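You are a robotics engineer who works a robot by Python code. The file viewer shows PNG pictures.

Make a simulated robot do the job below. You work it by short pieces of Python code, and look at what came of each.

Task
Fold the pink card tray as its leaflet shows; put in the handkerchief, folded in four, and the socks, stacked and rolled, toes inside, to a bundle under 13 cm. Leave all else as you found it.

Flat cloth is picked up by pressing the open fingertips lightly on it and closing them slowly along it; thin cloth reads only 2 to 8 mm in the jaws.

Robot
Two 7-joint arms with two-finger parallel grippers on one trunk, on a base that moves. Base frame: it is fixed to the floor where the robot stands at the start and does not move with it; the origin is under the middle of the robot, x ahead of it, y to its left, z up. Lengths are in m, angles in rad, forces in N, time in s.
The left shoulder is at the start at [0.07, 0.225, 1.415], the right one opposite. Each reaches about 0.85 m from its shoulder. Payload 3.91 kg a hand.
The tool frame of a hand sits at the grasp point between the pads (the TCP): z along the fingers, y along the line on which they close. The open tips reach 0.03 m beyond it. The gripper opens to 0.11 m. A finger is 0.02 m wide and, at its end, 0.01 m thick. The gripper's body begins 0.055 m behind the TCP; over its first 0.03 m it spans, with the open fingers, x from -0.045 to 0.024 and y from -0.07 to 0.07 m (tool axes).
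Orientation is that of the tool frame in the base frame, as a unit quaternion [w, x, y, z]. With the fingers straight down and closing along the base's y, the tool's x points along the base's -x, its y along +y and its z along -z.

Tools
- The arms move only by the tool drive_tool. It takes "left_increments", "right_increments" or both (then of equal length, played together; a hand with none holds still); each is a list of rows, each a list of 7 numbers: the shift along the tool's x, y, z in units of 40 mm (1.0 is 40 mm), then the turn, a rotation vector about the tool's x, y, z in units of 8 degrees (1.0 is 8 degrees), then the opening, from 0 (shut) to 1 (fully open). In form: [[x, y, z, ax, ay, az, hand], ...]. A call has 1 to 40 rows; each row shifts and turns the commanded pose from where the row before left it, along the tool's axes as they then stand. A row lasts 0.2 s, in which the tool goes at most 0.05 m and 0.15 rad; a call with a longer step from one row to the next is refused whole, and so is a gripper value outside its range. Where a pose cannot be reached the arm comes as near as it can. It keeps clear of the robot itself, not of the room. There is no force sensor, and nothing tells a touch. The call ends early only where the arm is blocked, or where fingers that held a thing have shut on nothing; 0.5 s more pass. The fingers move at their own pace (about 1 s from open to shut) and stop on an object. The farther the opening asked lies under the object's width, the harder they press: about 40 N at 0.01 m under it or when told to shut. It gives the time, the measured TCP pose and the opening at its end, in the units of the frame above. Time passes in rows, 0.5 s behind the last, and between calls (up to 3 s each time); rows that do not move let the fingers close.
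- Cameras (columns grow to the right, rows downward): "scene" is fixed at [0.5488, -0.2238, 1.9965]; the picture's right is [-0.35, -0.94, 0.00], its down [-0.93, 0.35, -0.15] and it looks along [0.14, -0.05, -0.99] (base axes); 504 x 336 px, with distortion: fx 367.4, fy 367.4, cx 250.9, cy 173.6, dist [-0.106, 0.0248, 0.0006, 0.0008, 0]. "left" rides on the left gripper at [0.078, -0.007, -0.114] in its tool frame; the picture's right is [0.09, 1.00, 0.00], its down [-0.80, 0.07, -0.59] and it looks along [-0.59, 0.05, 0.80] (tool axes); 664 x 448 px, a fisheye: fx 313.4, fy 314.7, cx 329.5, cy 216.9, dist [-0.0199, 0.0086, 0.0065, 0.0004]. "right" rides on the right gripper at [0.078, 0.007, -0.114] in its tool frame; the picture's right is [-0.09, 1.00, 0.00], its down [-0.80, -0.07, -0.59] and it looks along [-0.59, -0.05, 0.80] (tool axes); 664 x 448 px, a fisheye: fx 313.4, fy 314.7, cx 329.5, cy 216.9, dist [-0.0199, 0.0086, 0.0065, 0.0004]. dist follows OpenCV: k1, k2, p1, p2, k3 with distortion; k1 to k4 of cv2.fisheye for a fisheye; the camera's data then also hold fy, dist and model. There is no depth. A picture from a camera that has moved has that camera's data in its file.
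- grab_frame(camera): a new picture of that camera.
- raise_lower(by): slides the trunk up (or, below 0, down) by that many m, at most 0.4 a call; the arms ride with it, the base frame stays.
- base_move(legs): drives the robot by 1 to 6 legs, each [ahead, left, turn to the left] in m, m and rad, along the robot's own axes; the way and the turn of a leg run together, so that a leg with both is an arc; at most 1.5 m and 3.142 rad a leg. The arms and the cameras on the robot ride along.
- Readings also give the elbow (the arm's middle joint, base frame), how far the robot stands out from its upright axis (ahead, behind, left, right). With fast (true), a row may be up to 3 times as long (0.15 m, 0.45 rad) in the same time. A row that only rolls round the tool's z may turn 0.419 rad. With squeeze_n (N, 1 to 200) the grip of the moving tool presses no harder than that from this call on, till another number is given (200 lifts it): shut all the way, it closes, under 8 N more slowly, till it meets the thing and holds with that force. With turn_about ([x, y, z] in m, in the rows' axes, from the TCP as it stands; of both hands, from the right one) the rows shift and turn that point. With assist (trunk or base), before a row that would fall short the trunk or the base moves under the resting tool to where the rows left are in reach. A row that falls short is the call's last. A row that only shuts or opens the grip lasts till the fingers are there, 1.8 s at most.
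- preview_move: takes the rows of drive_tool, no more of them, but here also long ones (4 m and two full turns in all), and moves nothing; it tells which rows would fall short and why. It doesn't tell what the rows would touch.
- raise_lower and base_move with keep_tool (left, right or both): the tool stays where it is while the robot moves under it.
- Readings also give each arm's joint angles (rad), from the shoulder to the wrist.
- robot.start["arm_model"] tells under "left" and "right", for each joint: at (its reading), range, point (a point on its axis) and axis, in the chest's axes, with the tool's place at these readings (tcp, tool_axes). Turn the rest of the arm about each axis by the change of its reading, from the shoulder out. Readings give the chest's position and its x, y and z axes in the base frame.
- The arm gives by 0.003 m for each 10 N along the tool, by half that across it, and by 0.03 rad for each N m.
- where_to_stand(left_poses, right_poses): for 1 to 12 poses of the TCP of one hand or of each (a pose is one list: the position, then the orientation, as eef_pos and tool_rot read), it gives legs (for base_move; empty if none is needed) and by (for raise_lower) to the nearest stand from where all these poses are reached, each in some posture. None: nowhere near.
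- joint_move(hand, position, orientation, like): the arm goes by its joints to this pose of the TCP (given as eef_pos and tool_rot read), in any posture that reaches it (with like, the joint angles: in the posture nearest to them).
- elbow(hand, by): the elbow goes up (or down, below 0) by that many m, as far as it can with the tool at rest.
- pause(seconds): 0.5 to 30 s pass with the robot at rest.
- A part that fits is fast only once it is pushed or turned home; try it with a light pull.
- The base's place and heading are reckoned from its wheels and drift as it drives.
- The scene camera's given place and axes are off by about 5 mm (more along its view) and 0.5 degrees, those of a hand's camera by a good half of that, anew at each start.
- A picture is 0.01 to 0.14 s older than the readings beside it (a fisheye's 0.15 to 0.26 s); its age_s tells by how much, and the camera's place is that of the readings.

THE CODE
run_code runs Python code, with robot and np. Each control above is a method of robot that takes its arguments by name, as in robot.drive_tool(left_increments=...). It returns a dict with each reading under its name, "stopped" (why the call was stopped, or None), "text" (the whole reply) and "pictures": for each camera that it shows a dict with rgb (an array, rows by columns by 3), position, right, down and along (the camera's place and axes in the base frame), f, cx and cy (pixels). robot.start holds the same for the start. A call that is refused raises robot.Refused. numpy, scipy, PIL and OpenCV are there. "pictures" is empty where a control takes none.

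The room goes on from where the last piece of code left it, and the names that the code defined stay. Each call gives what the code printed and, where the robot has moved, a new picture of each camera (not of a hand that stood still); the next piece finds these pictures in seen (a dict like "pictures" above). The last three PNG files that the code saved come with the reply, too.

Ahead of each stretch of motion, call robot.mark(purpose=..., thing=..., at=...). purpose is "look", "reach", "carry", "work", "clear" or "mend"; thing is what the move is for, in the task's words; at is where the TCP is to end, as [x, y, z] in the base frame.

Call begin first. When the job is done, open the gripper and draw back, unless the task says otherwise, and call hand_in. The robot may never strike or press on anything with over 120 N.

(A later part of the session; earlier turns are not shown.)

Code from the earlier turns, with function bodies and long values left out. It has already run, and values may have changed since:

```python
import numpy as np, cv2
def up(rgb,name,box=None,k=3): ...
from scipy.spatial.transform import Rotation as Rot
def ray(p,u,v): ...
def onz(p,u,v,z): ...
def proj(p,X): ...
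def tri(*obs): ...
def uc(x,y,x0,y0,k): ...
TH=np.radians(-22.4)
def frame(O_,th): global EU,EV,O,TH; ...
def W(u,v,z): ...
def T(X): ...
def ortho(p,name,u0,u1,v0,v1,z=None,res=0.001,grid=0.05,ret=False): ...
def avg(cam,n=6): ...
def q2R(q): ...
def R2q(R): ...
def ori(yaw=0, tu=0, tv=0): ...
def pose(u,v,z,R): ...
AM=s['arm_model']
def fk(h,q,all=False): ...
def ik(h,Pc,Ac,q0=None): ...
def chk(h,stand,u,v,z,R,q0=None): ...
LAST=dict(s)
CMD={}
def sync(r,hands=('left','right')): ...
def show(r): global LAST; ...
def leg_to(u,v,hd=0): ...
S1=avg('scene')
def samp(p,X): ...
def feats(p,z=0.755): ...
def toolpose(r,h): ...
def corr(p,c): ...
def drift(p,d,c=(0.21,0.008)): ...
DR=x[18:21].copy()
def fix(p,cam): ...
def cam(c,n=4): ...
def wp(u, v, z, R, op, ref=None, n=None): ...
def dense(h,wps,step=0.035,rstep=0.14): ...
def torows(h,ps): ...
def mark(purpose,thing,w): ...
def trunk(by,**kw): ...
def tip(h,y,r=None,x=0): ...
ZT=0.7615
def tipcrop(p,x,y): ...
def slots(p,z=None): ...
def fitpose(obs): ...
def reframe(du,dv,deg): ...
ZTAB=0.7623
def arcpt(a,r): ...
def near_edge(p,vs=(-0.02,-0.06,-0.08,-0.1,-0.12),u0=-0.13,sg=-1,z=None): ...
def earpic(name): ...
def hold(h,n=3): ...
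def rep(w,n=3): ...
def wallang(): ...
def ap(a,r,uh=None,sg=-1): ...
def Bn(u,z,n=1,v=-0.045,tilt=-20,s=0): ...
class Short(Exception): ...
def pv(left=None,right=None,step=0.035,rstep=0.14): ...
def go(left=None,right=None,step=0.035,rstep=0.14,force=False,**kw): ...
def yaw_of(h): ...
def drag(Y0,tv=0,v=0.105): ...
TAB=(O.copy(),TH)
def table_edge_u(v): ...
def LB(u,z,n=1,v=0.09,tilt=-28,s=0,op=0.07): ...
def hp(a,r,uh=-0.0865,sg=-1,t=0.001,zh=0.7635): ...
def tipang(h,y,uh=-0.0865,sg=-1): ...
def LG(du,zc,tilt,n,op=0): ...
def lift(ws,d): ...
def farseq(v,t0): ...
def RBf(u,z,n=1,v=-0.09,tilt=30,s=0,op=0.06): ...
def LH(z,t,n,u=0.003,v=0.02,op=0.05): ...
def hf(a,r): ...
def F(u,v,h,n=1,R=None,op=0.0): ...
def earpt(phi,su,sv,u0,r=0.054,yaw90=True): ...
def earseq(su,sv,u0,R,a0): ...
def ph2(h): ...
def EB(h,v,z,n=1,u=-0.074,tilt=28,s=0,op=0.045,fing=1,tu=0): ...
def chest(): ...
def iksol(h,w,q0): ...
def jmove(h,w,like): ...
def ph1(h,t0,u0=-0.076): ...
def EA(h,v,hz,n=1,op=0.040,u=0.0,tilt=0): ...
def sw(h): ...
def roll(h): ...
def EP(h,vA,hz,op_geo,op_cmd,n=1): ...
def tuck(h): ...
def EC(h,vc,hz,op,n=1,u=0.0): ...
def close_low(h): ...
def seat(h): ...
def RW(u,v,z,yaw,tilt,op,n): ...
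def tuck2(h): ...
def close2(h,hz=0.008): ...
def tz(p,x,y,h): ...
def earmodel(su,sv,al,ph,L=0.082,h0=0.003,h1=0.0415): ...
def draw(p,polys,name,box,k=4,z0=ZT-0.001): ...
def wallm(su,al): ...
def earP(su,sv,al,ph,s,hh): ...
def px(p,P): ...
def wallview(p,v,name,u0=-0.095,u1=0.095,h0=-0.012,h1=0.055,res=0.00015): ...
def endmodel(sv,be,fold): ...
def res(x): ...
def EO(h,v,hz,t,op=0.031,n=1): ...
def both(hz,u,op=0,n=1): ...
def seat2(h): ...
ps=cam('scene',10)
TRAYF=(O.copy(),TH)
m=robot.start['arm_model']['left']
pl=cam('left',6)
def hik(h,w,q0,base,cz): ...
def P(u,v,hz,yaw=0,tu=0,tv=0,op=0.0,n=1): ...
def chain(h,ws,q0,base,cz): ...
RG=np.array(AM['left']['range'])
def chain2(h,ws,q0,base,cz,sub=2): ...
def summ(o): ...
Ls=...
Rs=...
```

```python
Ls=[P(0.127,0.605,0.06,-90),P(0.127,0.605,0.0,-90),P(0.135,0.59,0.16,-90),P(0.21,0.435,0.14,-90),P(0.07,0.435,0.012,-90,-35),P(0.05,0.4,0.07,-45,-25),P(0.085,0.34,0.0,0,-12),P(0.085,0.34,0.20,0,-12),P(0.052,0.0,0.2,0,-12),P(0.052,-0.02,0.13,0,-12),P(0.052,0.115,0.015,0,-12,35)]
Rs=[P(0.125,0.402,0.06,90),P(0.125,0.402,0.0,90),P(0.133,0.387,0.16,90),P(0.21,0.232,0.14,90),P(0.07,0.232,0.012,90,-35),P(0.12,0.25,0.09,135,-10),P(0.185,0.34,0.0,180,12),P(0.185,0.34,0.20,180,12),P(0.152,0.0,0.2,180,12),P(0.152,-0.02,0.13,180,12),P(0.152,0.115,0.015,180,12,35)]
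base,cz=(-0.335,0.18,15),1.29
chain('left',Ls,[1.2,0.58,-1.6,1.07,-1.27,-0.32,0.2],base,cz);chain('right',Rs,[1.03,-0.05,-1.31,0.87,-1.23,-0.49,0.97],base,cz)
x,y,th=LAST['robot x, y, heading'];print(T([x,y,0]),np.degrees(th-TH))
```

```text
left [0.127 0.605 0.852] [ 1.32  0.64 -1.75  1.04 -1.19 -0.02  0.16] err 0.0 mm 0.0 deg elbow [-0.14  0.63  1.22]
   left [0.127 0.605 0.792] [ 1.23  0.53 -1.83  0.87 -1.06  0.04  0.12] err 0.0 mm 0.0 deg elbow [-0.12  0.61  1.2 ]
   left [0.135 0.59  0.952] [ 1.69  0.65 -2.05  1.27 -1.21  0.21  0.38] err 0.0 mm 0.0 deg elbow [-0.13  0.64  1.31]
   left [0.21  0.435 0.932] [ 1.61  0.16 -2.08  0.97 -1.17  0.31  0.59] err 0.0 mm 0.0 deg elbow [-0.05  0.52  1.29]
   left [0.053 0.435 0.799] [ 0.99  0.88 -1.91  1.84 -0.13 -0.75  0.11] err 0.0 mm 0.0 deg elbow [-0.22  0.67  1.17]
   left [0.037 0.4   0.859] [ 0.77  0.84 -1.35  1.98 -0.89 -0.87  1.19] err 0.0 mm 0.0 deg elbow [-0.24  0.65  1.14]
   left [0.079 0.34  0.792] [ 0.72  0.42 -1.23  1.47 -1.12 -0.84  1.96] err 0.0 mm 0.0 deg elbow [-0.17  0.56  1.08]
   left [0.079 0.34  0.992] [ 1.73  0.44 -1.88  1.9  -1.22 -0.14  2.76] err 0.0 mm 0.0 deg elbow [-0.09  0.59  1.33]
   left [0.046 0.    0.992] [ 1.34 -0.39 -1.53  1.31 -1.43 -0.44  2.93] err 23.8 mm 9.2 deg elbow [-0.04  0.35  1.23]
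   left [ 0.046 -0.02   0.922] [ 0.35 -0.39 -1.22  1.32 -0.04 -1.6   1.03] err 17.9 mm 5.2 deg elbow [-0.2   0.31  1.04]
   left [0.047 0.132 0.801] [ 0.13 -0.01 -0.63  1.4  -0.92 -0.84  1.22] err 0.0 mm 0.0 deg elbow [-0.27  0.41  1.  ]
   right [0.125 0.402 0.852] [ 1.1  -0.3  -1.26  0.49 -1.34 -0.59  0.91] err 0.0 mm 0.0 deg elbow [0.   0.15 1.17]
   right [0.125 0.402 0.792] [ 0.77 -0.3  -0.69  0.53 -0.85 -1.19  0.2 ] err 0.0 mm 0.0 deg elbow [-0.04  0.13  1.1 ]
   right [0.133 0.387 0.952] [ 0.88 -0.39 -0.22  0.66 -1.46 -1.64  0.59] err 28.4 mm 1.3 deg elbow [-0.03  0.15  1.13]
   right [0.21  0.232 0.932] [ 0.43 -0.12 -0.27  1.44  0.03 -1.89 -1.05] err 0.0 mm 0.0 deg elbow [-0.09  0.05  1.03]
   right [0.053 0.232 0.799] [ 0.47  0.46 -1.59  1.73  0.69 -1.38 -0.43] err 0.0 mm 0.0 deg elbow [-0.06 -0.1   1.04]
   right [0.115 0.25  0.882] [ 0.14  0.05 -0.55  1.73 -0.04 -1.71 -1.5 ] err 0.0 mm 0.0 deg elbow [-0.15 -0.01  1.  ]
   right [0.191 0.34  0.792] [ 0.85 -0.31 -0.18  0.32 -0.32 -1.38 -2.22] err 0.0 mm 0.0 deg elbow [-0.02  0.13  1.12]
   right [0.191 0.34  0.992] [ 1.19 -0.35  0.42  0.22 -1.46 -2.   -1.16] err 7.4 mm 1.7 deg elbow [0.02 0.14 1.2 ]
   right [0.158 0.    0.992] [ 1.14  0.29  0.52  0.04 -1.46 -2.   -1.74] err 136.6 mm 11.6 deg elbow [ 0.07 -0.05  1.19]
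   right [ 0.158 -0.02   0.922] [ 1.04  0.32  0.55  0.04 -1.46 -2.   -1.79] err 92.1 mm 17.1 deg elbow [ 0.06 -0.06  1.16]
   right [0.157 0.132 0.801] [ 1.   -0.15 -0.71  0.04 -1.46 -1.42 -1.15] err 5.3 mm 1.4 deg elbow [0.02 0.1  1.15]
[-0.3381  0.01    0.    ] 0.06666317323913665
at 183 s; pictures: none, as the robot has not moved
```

```python
base,cz=(-0.335,0.18,22),1.27
print(summ(chain2('left',Ls[:5],[1.2,0.58,-1.6,1.07,-1.27,-0.32,0.2],base,cz)),summ(chain2('right',Rs[:5],[1.03,-0.05,-1.31,0.87,-1.23,-0.49,0.97],base,cz)))
def prebase(w,base,dz=0):
    x,y,th=LAST['robot x, y, heading'];Rz=Rot.from_rotvec([0,0,th-TH-np.radians(base[2])])
    return w|dict(p=Rz.apply(w['p']-W(base[0],base[1],0))+[x,y,dz],R=Rz*w['R'])
dz=LAST['chest position'][2]-cz
HL=P(0.127,0.605,0.055,-90,op=0.046,n=None);HR=P(0.125,0.402,0.055,90,op=0.046,n=None)
a=[hold('left',1)|dict(p=CMD['left'][0]+[0,0,0.03]),prebase(HL,base,dz)]
b=[hold('right',1)|dict(p=CMD['right'][0]+[0,0,0.03]),prebase(HR,base,dz)]
a[1]['n']=b[1]['n']=14
print(T(a[1]['p']),T(b[1]['p']),pv(a,b),leg_to(*base))
print(summ(chain2('left',a,LAST['left_joint angles'],(-0.338,0.01,0),1.35,6)),summ(chain2('right',b,LAST['right_joint angles'],(-0.338,0.01,0),1.35,6)))
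```

```text
err 0.0 margin 0.24 elbow v 0.66 q0 [ 1.38  0.42 -1.81  0.9  -1.22  0.06  0.13] err 0.0 margin 0.15 elbow v 0.15 q0 [ 1.33 -0.06 -1.75  0.92 -1.3  -0.09  1.37]
[0.2492 0.2317 0.9278] [0.1716 0.0441 0.9278] (15, 'every row is in reach') [0.03575119856138193, 0.1672542753857134, 0.38280894357590217]
err 0.0 margin 0.27 elbow v 0.40 q0 [ 1.05  0.64 -1.58  1.48 -1.2  -0.38  2.35] err 0.0 margin 0.25 elbow v -0.17 q0 [ 1.01  0.64 -1.52  1.47 -1.22 -0.41  2.31]
at 183 s; pictures: scene
```

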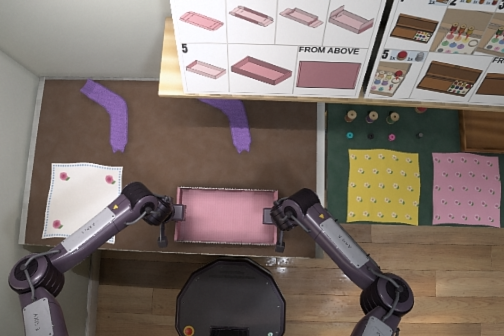

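```python
base=(-0.341,0.18,22)
a[1]=prebase(HL,base,dz)|dict(n=13);b[1]=prebase(HR,base,dz)|dict(n=13)
HK='handkerchief'
mark('reach',HK,HL)
r=go(a,b)
print('elbow',T(r['left_elbow']))
r=robot.base_move(legs=[leg_to(*base)]);g={h:CMD[h][2] for h in CMD};sync(r)
for h in g: CMD[h][2]=g[h]
show(r);print('elbow',T(r['left_elbow']))
pl=cam('left',4);pr=cam('right',4);ps=cam('scene',8)
ortho(pl,'a.png',-0.05,0.32,0.33,0.70,z=ZT-0.002,res=0.0005,grid=0.02)
ortho(pr,'b.png',-0.05,0.32,0.33,0.70,z=ZT-0.002,res=0.0005,grid=0.02)
```

```text
t 187.0 stopped None chest z 1.3501 base [0.2105, 0.0075, -0.381]
  left uvz [0.2551 0.2297 0.9262] err mm [ 0.3  0.2 -1.6] rot err [-0.16  0.16 -0.01] open 0.046 q [ 1.35  0.44 -1.74  0.92 -1.24 -0.    0.11]
  right uvz [0.1747 0.042  0.928 ] err mm [-2.4  0.1  0.2] rot err [-0.16  0.    0.14] open 0.0471 q [ 1.3  -0.03 -1.7   0.96 -1.31 -0.15  1.37]
elbow [0.0029 0.3404 1.286 ]
t 189.2 stopped None chest z 1.3501 base [0.2678, 0.1662, -0.006]
  left uvz [0.1293 0.6013 0.9259] err mm [0. 0. 0.] rot err [0. 0. 0.] open 0.046 q [ 1.35  0.43 -1.74  0.92 -1.24 -0.    0.12]
  right uvz [0.123  0.3971 0.9275] err mm [0. 0. 0.] rot err [0. 0. 0.] open 0.0471 q [ 1.3  -0.03 -1.7   0.96 -1.31 -0.15  1.37]
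elbow [-0.1459  0.6115  1.286 ]
at 189 s; pictures: scene, right, left, a.png, b.png
```

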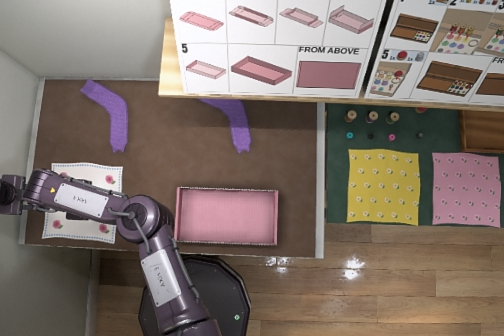

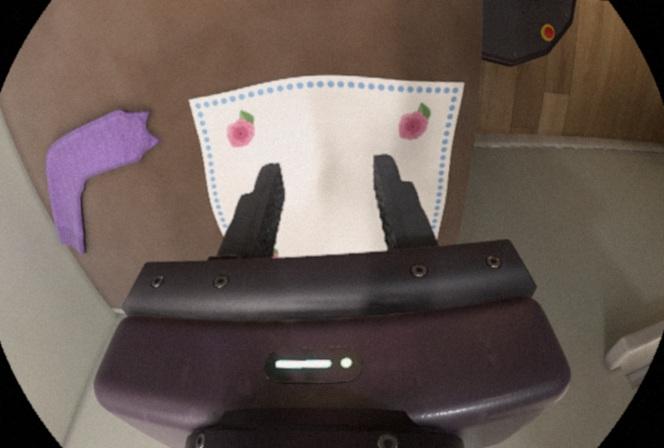

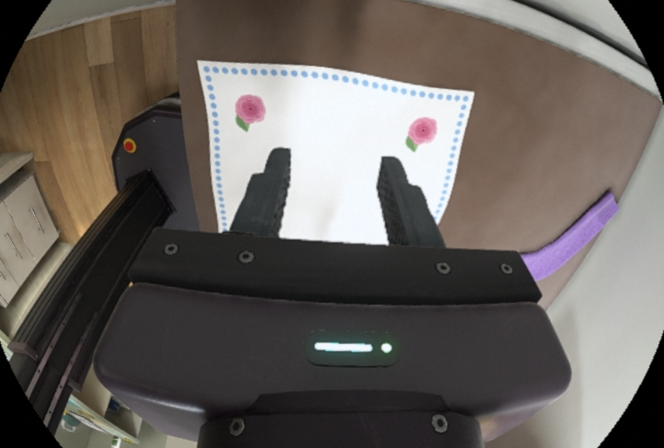

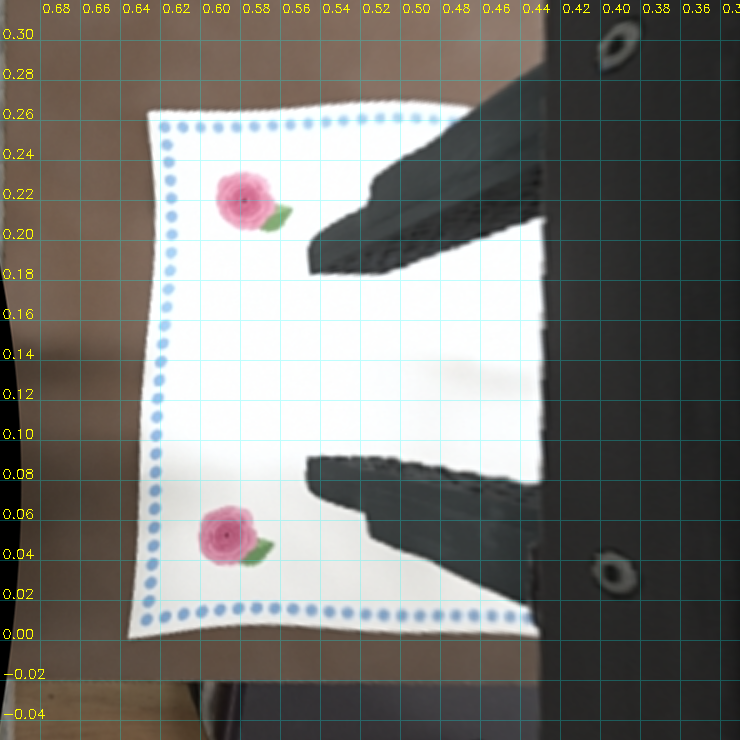

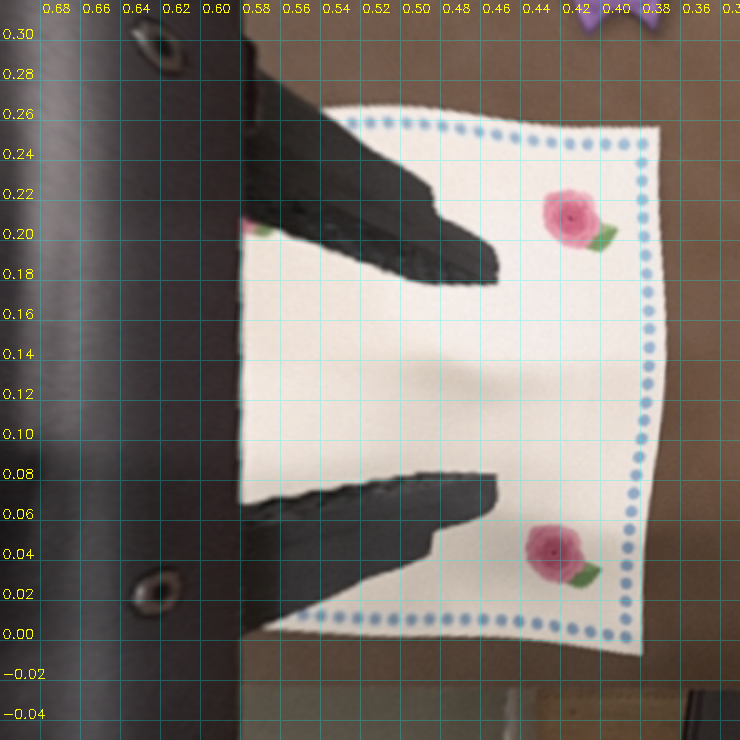

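```python
def redrift(old,new):
    # old/new: uv pairs (in TAB) of the same table features before/after the base move
    global DR,TAB,TRAYF
    frame(*TAB);d,t=fitpose(np.c_[old,new]);Rz=Rot.from_rotvec([0,0,t]).as_matrix()
    O2=W(d[0],d[1],0);f=lambda X:Rz@(np.array(X)-TAB[0])+O2
    c=np.array([0.21,0.008,0]);c2=f(c+[DR[0],DR[1],0])-c
    DR=np.array([c2[0],c2[1],DR[2]+t]);TRAYF=(f(TRAYF[0]),TRAYF[1]+t);TAB=(O2,TAB[1]+t);frame(*TAB)
redrift([(0.2595,0.637),(0.256,0.376),(-0.006,0.642),(-0.007,0.382),(0.215,0.587),(0.047,0.593),(0.210,0.419),(0.043,0.426)],[(0.2645,0.627),(0.2565,0.3705),(0.001,0.6365),(-0.0075,0.379),(0.2195,0.578),(0.052,0.587),(0.211,0.415),(0.044,0.4235)])
print(DR)
ps=cam('scene',8)
ortho(ps,'a.png',-0.06,0.62,-0.32,0.76,res=0.0008,grid=0.05)
for p_,pts in((pl,[(473,92),(197,60)]),(pr,[(189,99),(464,83)])): print([np.round(T(onz(p_,x,y,ZT-0.002))[:2],4) for x,y in pts])
```

```text
pose [-0.0063 -0.0033] -1.0497743516140807 res [ 0.3  1.9  0.  -2.5 -1.6  2.2  1.2 -0.2 -0.1  1.7 -0.5  1.8  0.3 -3.2  0.5 -1.6]
[-0.0055  0.0057 -0.0114]
[array([0.2583, 0.6338]), array([-0.004 ,  0.6394])]
[array([0.2551, 0.3785]), array([-0.0083,  0.3833])]
at 189 s; pictures: a.png
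```

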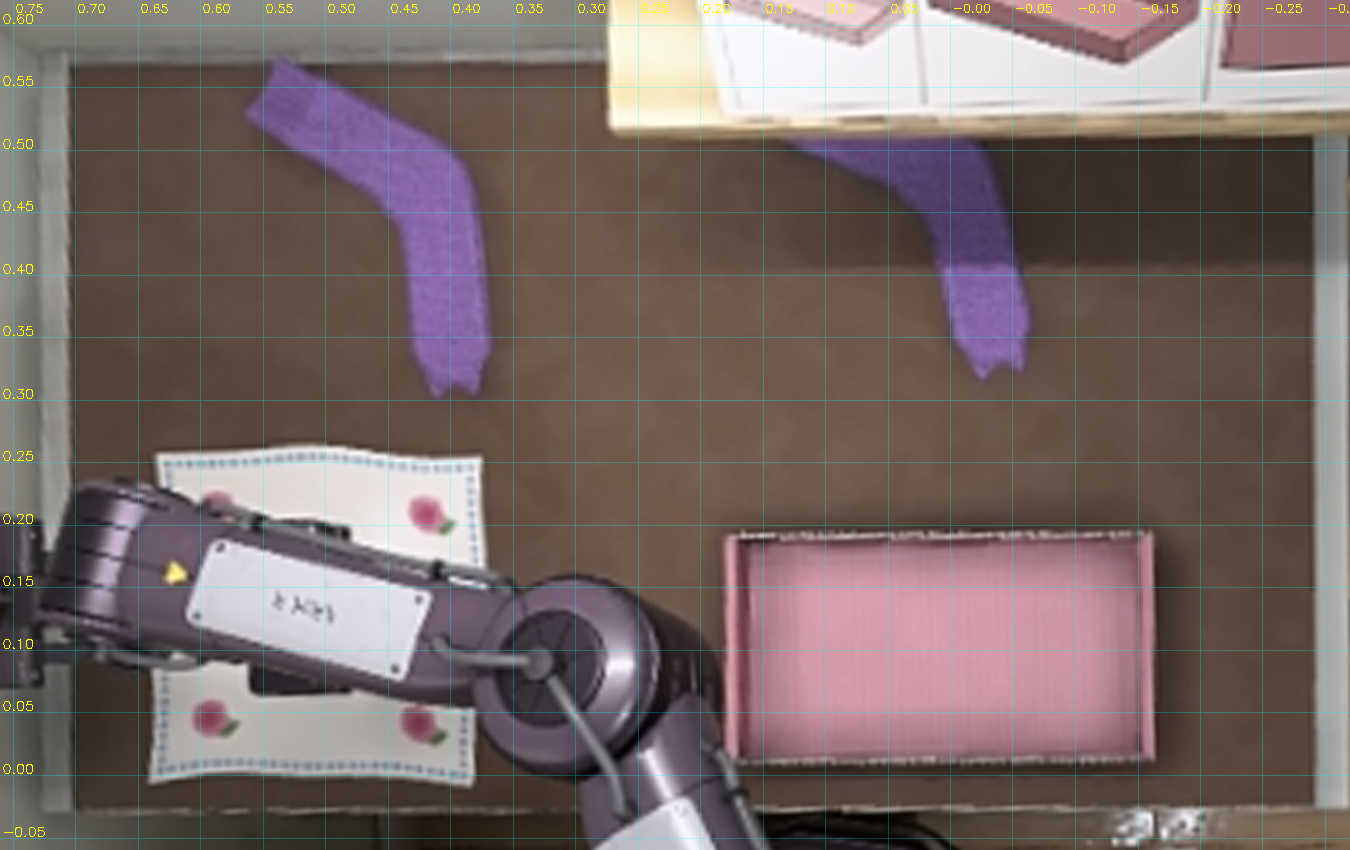

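```python
YL,YR=-90.8,89.2
gl,gr=(0.1267,0.607),(0.1237,0.403)
a=[P(*gl,0.02,YL,op=0.046,n=2),P(*gl,0.005,YL,op=0.046),P(*gl,-0.0005,YL,op=0.046),P(*gl,-0.0005,YL,op=0.046,n=1)]
b=[P(*gr,0.02,YR,op=0.046,n=2),P(*gr,0.005,YR,op=0.046),P(*gr,-0.0005,YR,op=0.046),P(*gr,-0.0005,YR,op=0.046,n=1)]
mark('reach',HK,a[-1])
trunk(-0.075)
r=go(a,b);print('elbow',T(r['left_elbow']))
print([np.round((tip(h,s)[2]-ZTAB)*1000,1) for h in('left','right') for s in(-1,1)])
pl=cam('left',3);pr=cam('right',3)
up(pl['rgb'],'a.png',(180,40,480,260),3);up(pr['rgb'],'b.png',(180,40,480,260),3)
```

```text
t 190.7 stopped None chest z 1.2751 base [0.2678, 0.1661, -0.006]
  left uvz [0.1244 0.606  0.852 ] err mm [0. 0. 0.] rot err [0. 0. 0.] open 0.046 q [ 1.35  0.44 -1.74  0.92 -1.24 -0.    0.12]
  right uvz [0.1218 0.4019 0.8532] err mm [0. 0. 0.] rot err [0. 0. 0.] open 0.0471 q [ 1.31 -0.03 -1.71  0.96 -1.31 -0.15  1.37]
t 192.5 stopped None chest z 1.2751 base [0.2678, 0.1661, -0.006]
  left uvz [0.1277 0.607  0.7932] err mm [ 1.  -0.   1.4] rot err [ 0.13 -0.22 -0.08] open 0.046 q [ 1.25  0.32 -1.78  0.69 -1.13  0.04  0.01]
  right uvz [0.1246 0.4033 0.7933] err mm [0.9 0.3 1.5] rot err [-0.03  0.16  0.17] open 0.046 q [ 1.2  -0.12 -1.77  0.74 -1.2  -0.14  1.27]
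elbow [-0.1361  0.5825  1.18  ]
[np.float64(0.8), np.float64(1.0), np.float64(0.9), np.float64(1.1)]
at 193 s; pictures: scene, right, left, a.png, b.png
```

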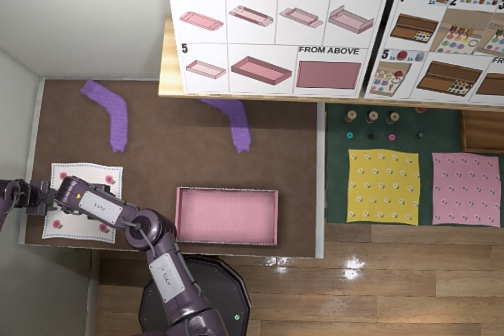

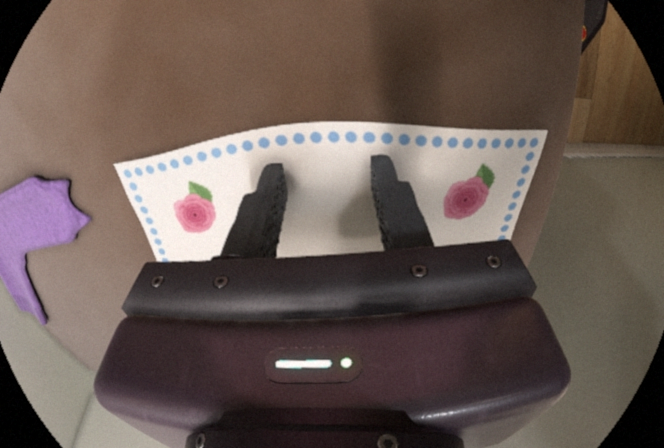

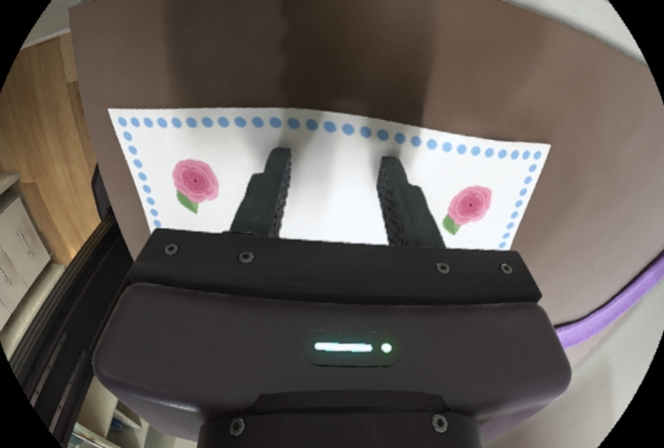

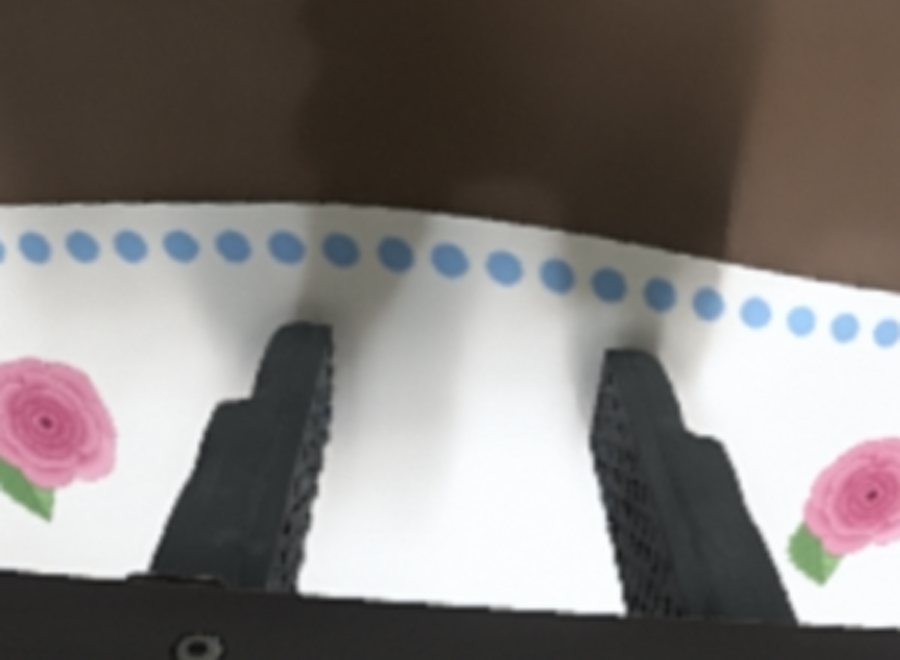

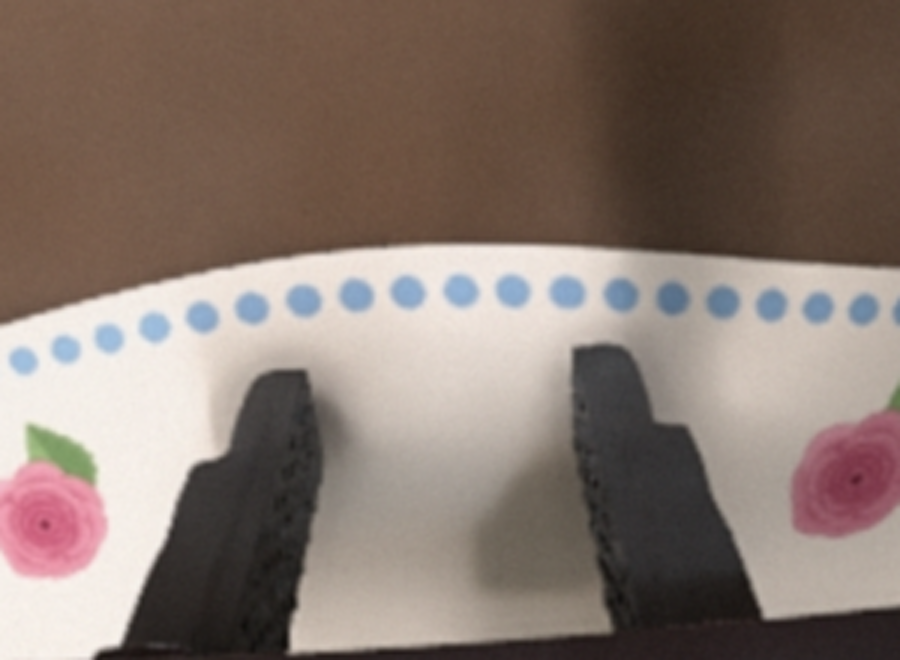

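```python
a=[P(*gl,-0.0005,YL,op=0.0,n=10),P(*gl,-0.0005,YL,op=0.0,n=3)]
b=[P(*gr,-0.0005,YR,op=0.0,n=10),P(*gr,-0.0005,YR,op=0.0,n=3)]
mark('reach',HK,a[-1])
r=go(a,b)
pl=cam('left',3);pr=cam('right',3)
up(pl['rgb'],'a.png',(80,40,580,260),2);up(pr['rgb'],'b.png',(80,40,580,260),2)
```

```text
t 200.3 stopped None chest z 1.2751 base [0.2678, 0.1661, -0.006]
  left uvz [0.1282 0.6073 0.7932] err mm [1.5 0.3 1.4] rot err [-0.1  -0.35  0.24] open 0.0018 q [ 1.25  0.32 -1.78  0.69 -1.13  0.03  0.01]
  right uvz [0.124  0.4035 0.7933] err mm [0.3 0.5 1.5] rot err [0.   0.   0.08] open 0.0018 q [ 1.2  -0.12 -1.77  0.74 -1.2  -0.14  1.27]
at 200 s; pictures: scene, right, left, a.png, b.png
```

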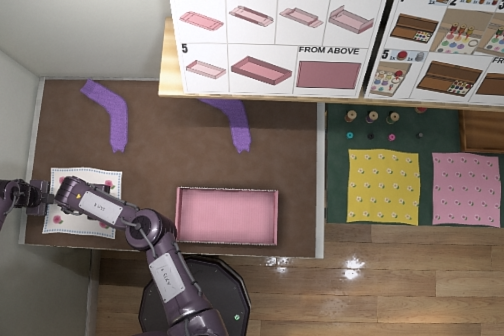

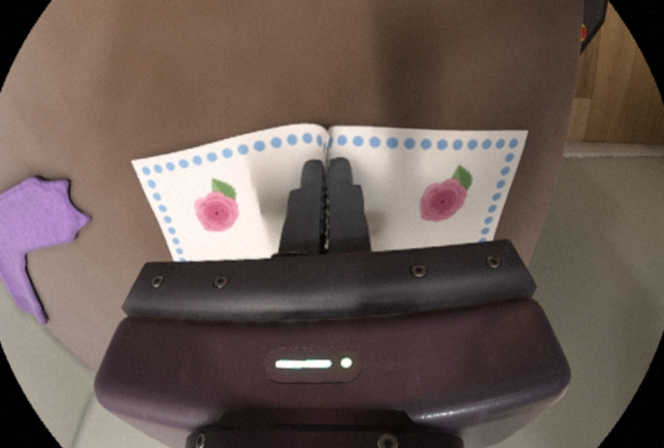

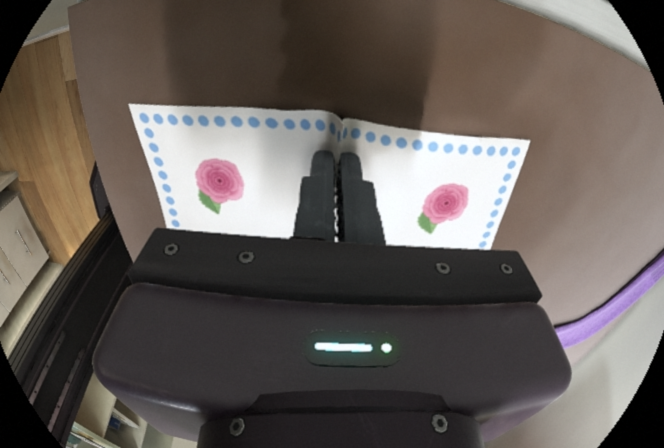

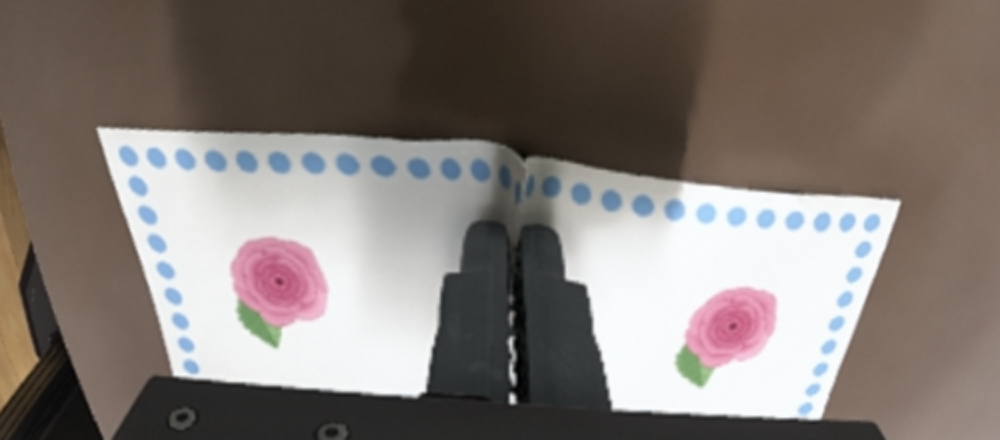

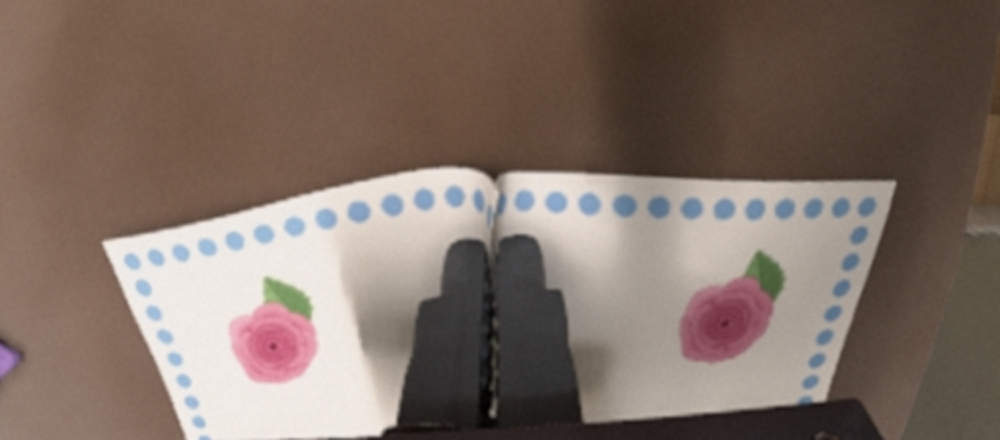

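```python
def two(u,dv,hz,tu=0,op=0.0,n=1):
    return P(u+0.0015,gl[1]+dv,hz,YL,tu,op=op,n=n),P(u-0.0015,gr[1]+dv,hz,YR,tu,op=op,n=n)
seq=[two(0.1252,0,0.015),two(0.127,-0.003,0.042),two(0.134,-0.012,0.072),two(0.147,-0.03,0.10),two(0.165,-0.056,0.122),two(0.183,-0.086,0.136),two(0.199,-0.116,0.141),two(0.211,-0.142,0.141),two(0.218,-0.158,0.138),two(0.22,-0.163,0.135,n=2)]
lay=[two(0.212,-0.163,0.118,-2),two(0.195,-0.163,0.100,-6),two(0.175,-0.163,0.082,-11),two(0.153,-0.163,0.064,-16),two(0.131,-0.163,0.046,-22),two(0.109,-0.163,0.030,-28),two(0.089,-0.163,0.017,-34),two(0.072,-0.163,0.011,-39)]
print(pv([a for a,b in seq+lay],[b for a,b in seq+lay]))
mark('work',HK,lay[-1][0])
r=go([a for a,b in seq],[b for a,b in seq]);print('elbow',T(r['left_elbow']))
```

```text
(19, 'every row is in reach')
t 203.8 stopped None chest z 1.275 base [0.2678, 0.1661, -0.006]
  left uvz [0.2206 0.4463 0.9266] err mm [-0.9  2.3 -0.7] rot err [-0.06 -0.1   0.24] open 0.0018 q [ 1.55 -0.12 -2.06  0.59 -1.26  0.38  0.37]
  right uvz [0.2184 0.242  0.927 ] err mm [-0.1  2.  -0.3] rot err [ 0.06  0.1  -0.08] open 0.0018 q [ 1.65  0.47 -1.97  1.4  -1.22  0.12  1.35]
elbow [-0.0678  0.4724  1.261 ]
at 204 s; pictures: scene, right, left
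```

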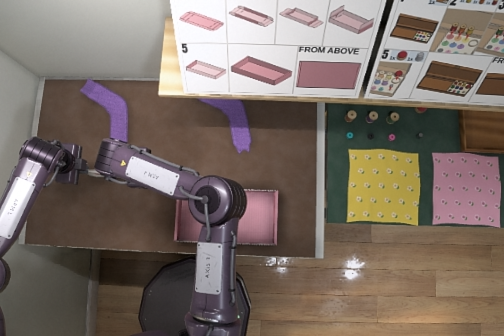

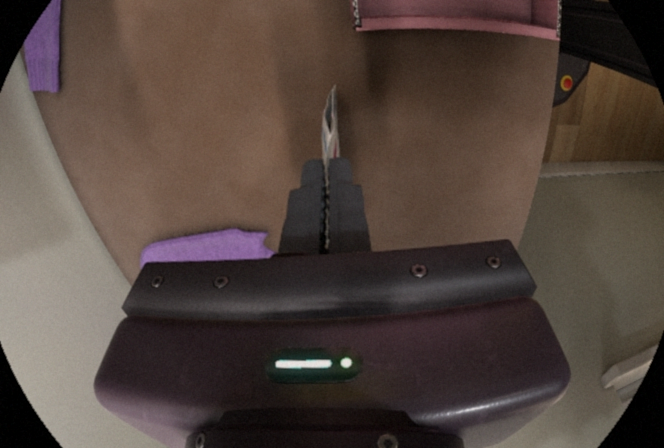

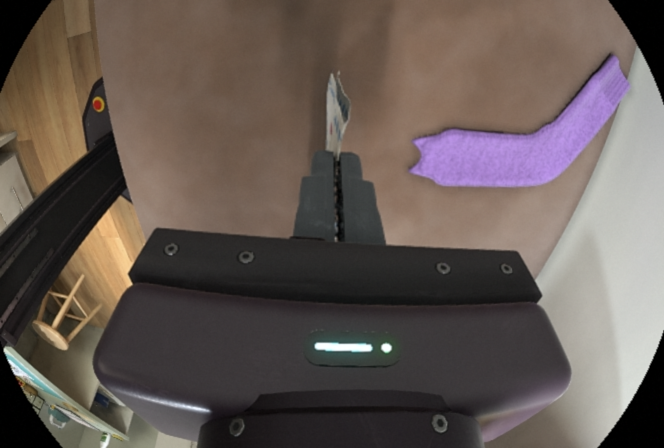

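```python
mark('work',HK,lay[-1][0])
r=go([a for a,b in lay]+[rep(lay[-1][0],2)],[b for a,b in lay]+[rep(lay[-1][1],2)]);print('elbow',T(r['left_elbow']))
pl=cam('left',3);pr=cam('right',3);ps=cam('scene',6)
ortho(pl,'a.png',0.0,0.26,0.18,0.52,z=ZT-0.001,res=0.0005,grid=0.02)
ortho(pr,'b.png',0.0,0.26,0.18,0.52,z=ZT-0.001,res=0.0005,grid=0.02)
ortho(ps,'c.png',0.0,0.26,0.18,0.52,z=ZT-0.001,res=0.0005,grid=0.02)
```

```text
t 207.2 stopped None chest z 1.2756 base [0.2678, 0.1661, -0.006]
  left uvz [0.0551 0.4452 0.7953] err mm [ 0.5  1.2 -1.3] rot err [-0.1   0.04  0.18] open 0.0018 q [ 1.26  0.69 -2.22  1.8  -0.04 -0.71  0.21]
  right uvz [0.0523 0.241  0.7961] err mm [ 0.6  1.  -0.5] rot err [-0.27 -0.02  0.19] open 0.0018 q [ 1.24  0.09 -2.21  1.7  -1.42 -1.    2.31]
elbow [-0.2195  0.659   1.19  ]
at 207 s; pictures: scene, right, left, a.png, b.png, c.png
```

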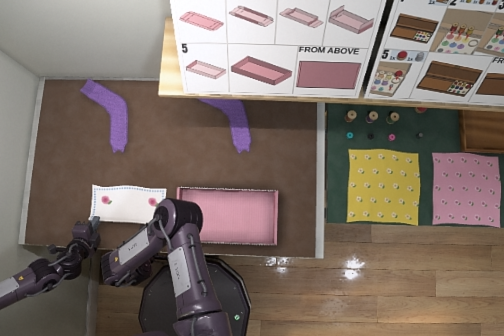

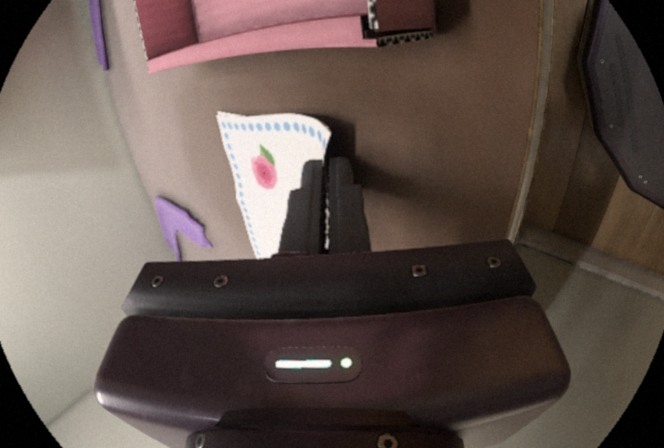

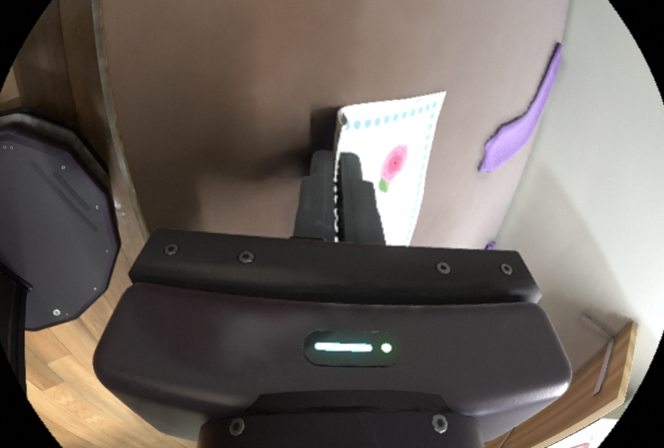

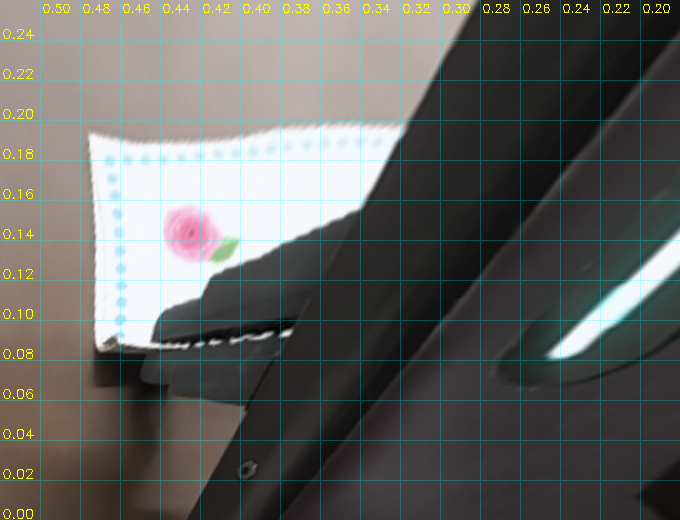

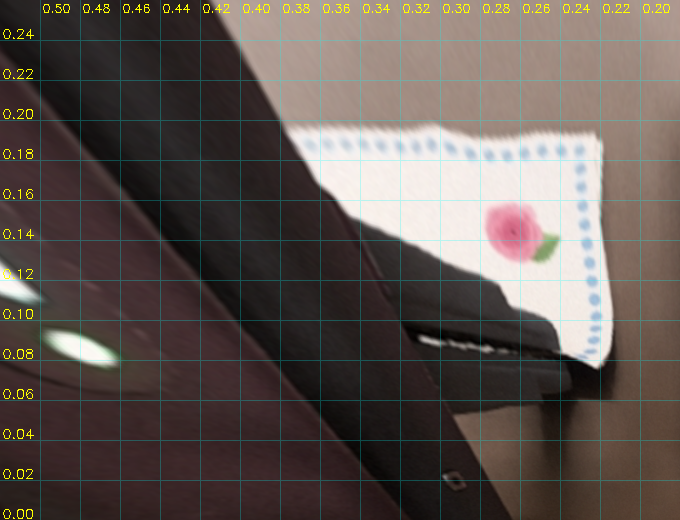

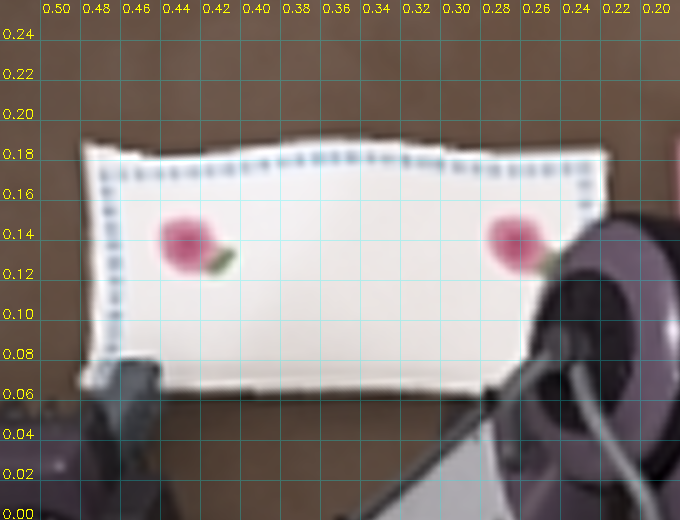

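```python
rel=[two(0.072,-0.163,0.012,-39,op=0.016),two(0.071,-0.163,0.014,-39,op=0.016,n=2),two(0.062,-0.163,0.022,-38,op=0.018),two(0.055,-0.163,0.042,-33,op=0.026)]
g2l,g2r=(0.074,0.3485),(0.172,0.3485)
a=[x for x,y in rel]+[P(0.06,0.43,0.065,-72,-24,op=0.036,n=3),P(0.068,0.385,0.07,-38,-14,op=0.046,n=5),P(*g2l,0.045,0,-8,op=0.046,n=5)]
b=[y for x,y in rel]+[P(0.075,0.245,0.068,108,-20,op=0.036,n=3),P(0.135,0.28,0.075,142,-4,op=0.046,n=5),P(*g2r,0.045,180,8,op=0.046,n=5)]
x,y,th=LAST['robot x, y, heading'];BASE=(*T([x,y,0])[:2],np.degrees(th-TH));print(BASE)
ext_a=[P(*g2l,0.0,0,-8,op=0.046,n=2),P(*g2l,0.19,0,-8,n=5)];ext_b=[P(*g2r,0.0,180,8,op=0.046,n=2),P(*g2r,0.19,180,8,n=5)]
print(pv(a+ext_a,b+ext_b))
chain('left',a[3:]+ext_a,LAST['left_joint angles'],BASE,1.275);chain('right',b[3:]+ext_b,LAST['right_joint angles'],BASE,1.275)
```

```text
(np.float64(-0.3408426335376425), np.float64(0.1755663055058668), np.float64(22.60235484225909))
(25, 'every row is in reach')
   left [0.04  0.444 0.829] [ 1.19  0.79 -1.94  1.89 -0.41 -0.7   0.27] err 0.0 mm 0.0 deg elbow [-0.25  0.67  1.19]
   left [0.048 0.43  0.855] [ 1.04  0.72 -1.55  1.84 -0.92 -0.68  0.75] err 0.0 mm 0.0 deg elbow [-0.25  0.65  1.16]
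   left [0.061 0.385 0.861] [ 1.27  0.45 -1.73  1.68 -1.13 -0.47  1.66] err 0.0 mm 0.0 deg elbow [-0.17  0.61  1.19]
   left [0.07  0.349 0.837] [ 1.3   0.26 -1.81  1.49 -1.14 -0.34  2.38] err 0.0 mm 0.0 deg elbow [-0.13  0.57  1.19]
   left [0.07  0.349 0.792] [ 1.16  0.24 -1.76  1.38 -1.09 -0.42  2.24] err 0.0 mm 0.0 deg elbow [-0.14  0.56  1.15]
   left [0.07  0.349 0.982] [ 1.77  0.27 -1.91  1.76 -1.19  0.02  2.66] err 0.0 mm 0.0 deg elbow [-0.12  0.57  1.33]
   right [0.037 0.24  0.829] [ 1.45  0.06 -2.27  1.85 -1.32 -0.76  2.35] err 0.0 mm 0.0 deg elbow [0.08 0.1  1.23]
   right [0.065 0.245 0.858] [ 1.54  0.31 -2.13  1.88 -1.17 -0.52  1.66] err 0.0 mm 0.0 deg elbow [0.1  0.03 1.26]
   right [0.133 0.28  0.867] [ 1.53  0.34 -2.01  1.52 -1.12 -0.08  0.67] err 0.0 mm 0.0 deg elbow [0.1  0.02 1.26]
   right [0.176 0.348 0.837] [ 1.41 -0.03 -2.08  0.76 -1.14  0.37 -0.3 ] err 0.0 mm 0.0 deg elbow [0.07 0.13 1.22]
   right [0.176 0.348 0.792] [ 1.27 -0.13 -2.09  0.5  -1.13  0.37 -0.42] err 0.0 mm 0.0 deg elbow [0.04 0.15 1.18]
   right [0.176 0.348 0.982] [ 1.79  0.07 -2.13  1.12 -1.18  0.57 -0.11] err 0.0 mm 0.0 deg elbow [0.08 0.1  1.33]
at 207 s; pictures: scene
```

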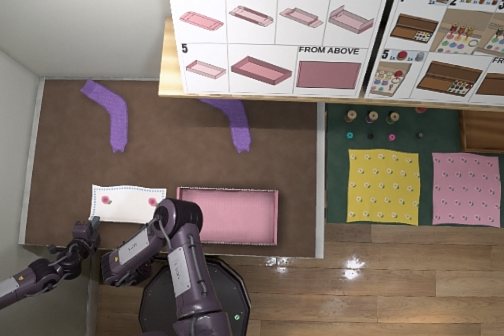

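```python
rel=[two(0.072,-0.163,0.012,-39,op=0.016),two(0.071,-0.163,0.014,-38,op=0.016,n=2),two(0.063,-0.163,0.023,-35,op=0.018),two(0.058,-0.165,0.043,-28,op=0.026)]
a=[x for x,y in rel]+[P(0.062,0.425,0.065,-72,-19,op=0.036,n=3),P(0.068,0.385,0.07,-38,-12,op=0.046,n=5),P(*g2l,0.045,0,-8,op=0.046,n=5)]
b=[y for x,y in rel]+[P(0.078,0.245,0.068,108,-16,op=0.036,n=3),P(0.135,0.28,0.075,142,-3,op=0.046,n=5),P(*g2r,0.045,180,8,op=0.046,n=5)]
mark('clear',HK,a[3])
r=go(a[:4],b[:4]);print('elbow',T(r['left_elbow']))
mark('reach',HK,a[-1])
r=go(a[4:]+[rep(a[-1],1)],b[4:]+[rep(b[-1],1)]);print('elbow',T(r['left_elbow']))
pl=cam('left',3);pr=cam('right',3);ps=cam('scene',6)
ortho(pl,'a.png',0.0,0.26,0.18,0.52,z=ZT,res=0.0005,grid=0.02)
ortho(pr,'b.png',0.0,0.26,0.18,0.52,z=ZT,res=0.0005,grid=0.02)
```

```text
t 208.7 stopped None chest z 1.2749 base [0.2678, 0.166, -0.006]
  left uvz [0.0458 0.4435 0.831 ] err mm [ 0.4  1.5 -0.8] rot err [-0.04 -0.03  0.1 ] open 0.0257 q [ 1.28  0.74 -1.97  1.88 -0.58 -0.65  0.44]
  right uvz [0.0432 0.2389 0.8316] err mm [ 0.8  0.9 -0.2] rot err [ 0.17 -0.   -0.11] open 0.0257 q [ 1.35  0.25 -2.09  1.88 -1.36 -0.81  2.17]
elbow [-0.2267  0.6657  1.2   ]
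t 212.7 stopped None chest z 1.2761 base [0.2678, 0.1661, -0.006]
  left uvz [0.0704 0.35   0.836 ] err mm [ 0.6  1.5 -1. ] rot err [ 0.09  0.06 -0.05] open 0.0468 q [ 1.08  0.3  -1.52  1.49 -1.31 -0.56  2.26]
  right uvz [0.1764 0.3501 0.836 ] err mm [ 0.3  1.6 -1. ] rot err [-0.05 -0.17  0.28] open 0.0468 q [ 1.5  -0.02 -2.24  0.92 -0.99  0.46 -0.12]
elbow [-0.1498  0.5713  1.138 ]
at 213 s; pictures: scene, right, left, a.png, b.png
```

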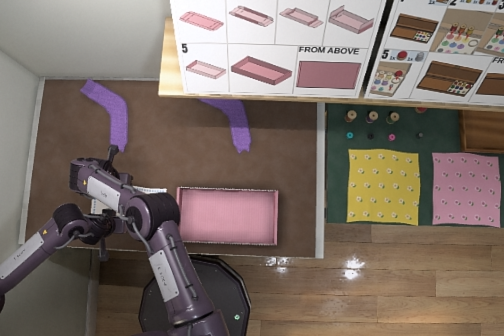

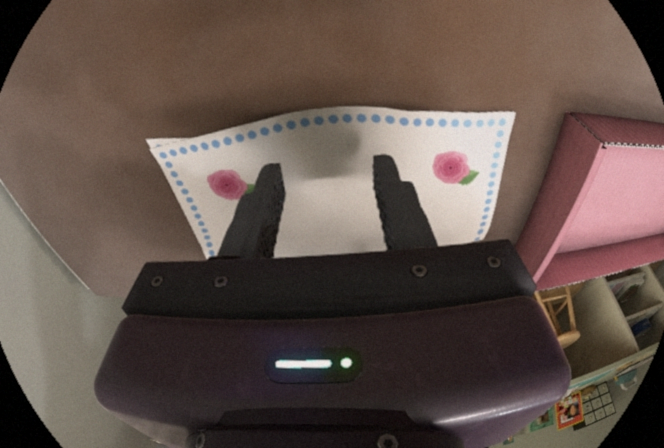

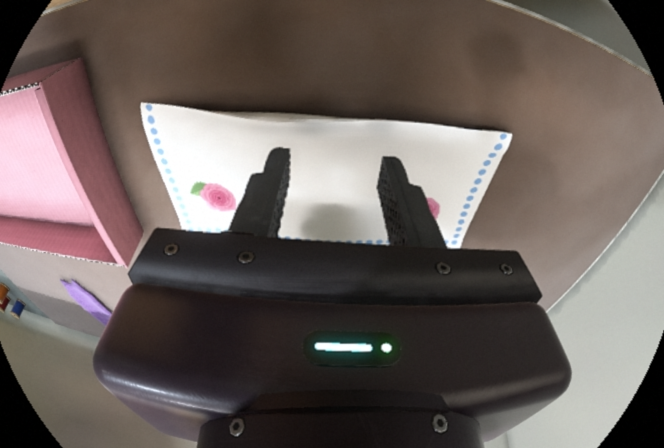

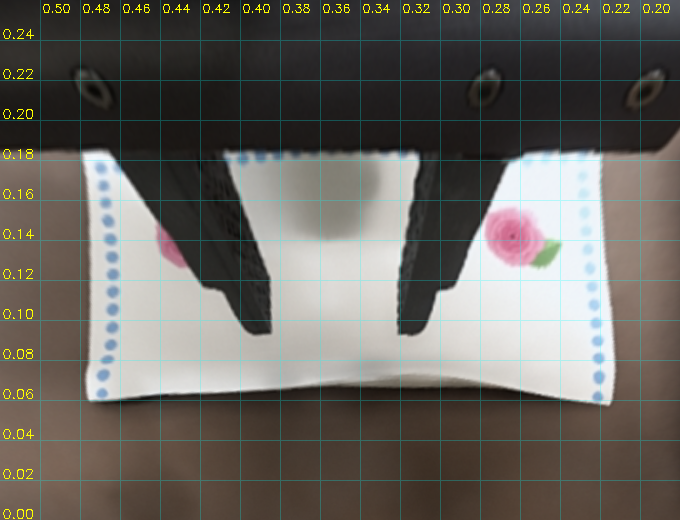

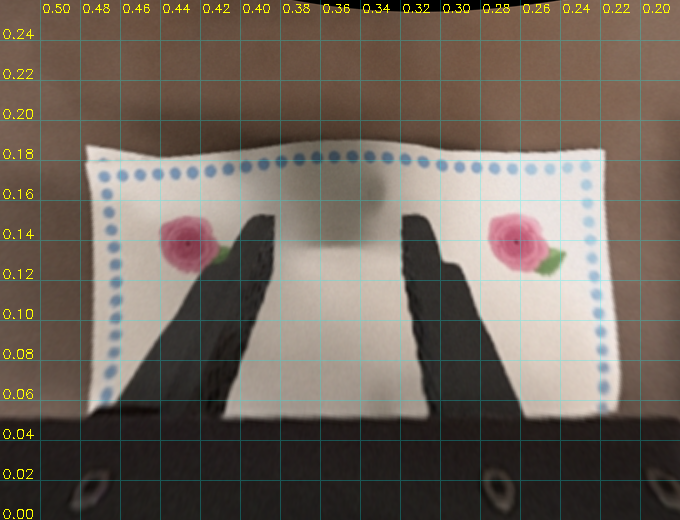

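```python
g2l,g2r=(0.078,0.3455),(0.165,0.3467)
TL,TR=-13,3
def pinch(g,yaw,tu,hz,op=0.046,tv=0): return [P(*g,0.02,yaw,tu,tv,op=op,n=2),P(*g,hz+0.005,yaw,tu,tv,op=op),P(*g,hz,yaw,tu,tv,op=op),P(*g,hz,yaw,tu,tv,op=op)]
a=pinch(g2l,0.6,TL,0.0012);b=pinch(g2r,180.6,TR,0.0)
mark('reach',HK,a[-1])
r=go(a,b)
a=[a[-1]|dict(g=0.0,n=10),a[-1]|dict(g=0.0,n=1)];b=[b[-1]|dict(g=0.0,n=10),b[-1]|dict(g=0.0,n=1)]
r=go(a,b)
pl=cam('left',3);pr=cam('right',3)
up(pl['rgb'],'a.png',(80,40,580,260),2);up(pr['rgb'],'b.png',(80,40,580,260),2)
```

```text
t 214.9 stopped None chest z 1.2752 base [0.2678, 0.1661, -0.006]
  left uvz [0.072  0.3468 0.7949] err mm [0.7 1.3 2.2] rot err [-0.03 -0.27 -0.19] open 0.0455 q [ 1.02  0.33 -1.6   1.48 -1.07 -0.64  2.16]
  right uvz [0.1665 0.3481 0.7943] err mm [-0.   1.4  2. ] rot err [-0.04  0.03  0.2 ] open 0.0364 q [ 1.4  -0.02 -2.2   0.92 -0.97  0.27 -0.14]
t 219.9 stopped None chest z 1.2752 base [0.2678, 0.1661, -0.006]
  left uvz [0.0722 0.3467 0.7948] err mm [1.  1.2 2.1] rot err [-0.22 -0.06  0.04] open 0.0088 q [ 1.02  0.33 -1.6   1.48 -1.08 -0.64  2.16]
  right uvz [0.1667 0.3488 0.7943] err mm [0.1 2.1 2. ] rot err [ 0.21 -0.03  0.31] open 0.0018 q [ 1.4  -0.02 -2.19  0.92 -0.97  0.27 -0.14]
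at 220 s; pictures: scene, right, left, a.png, b.png
```

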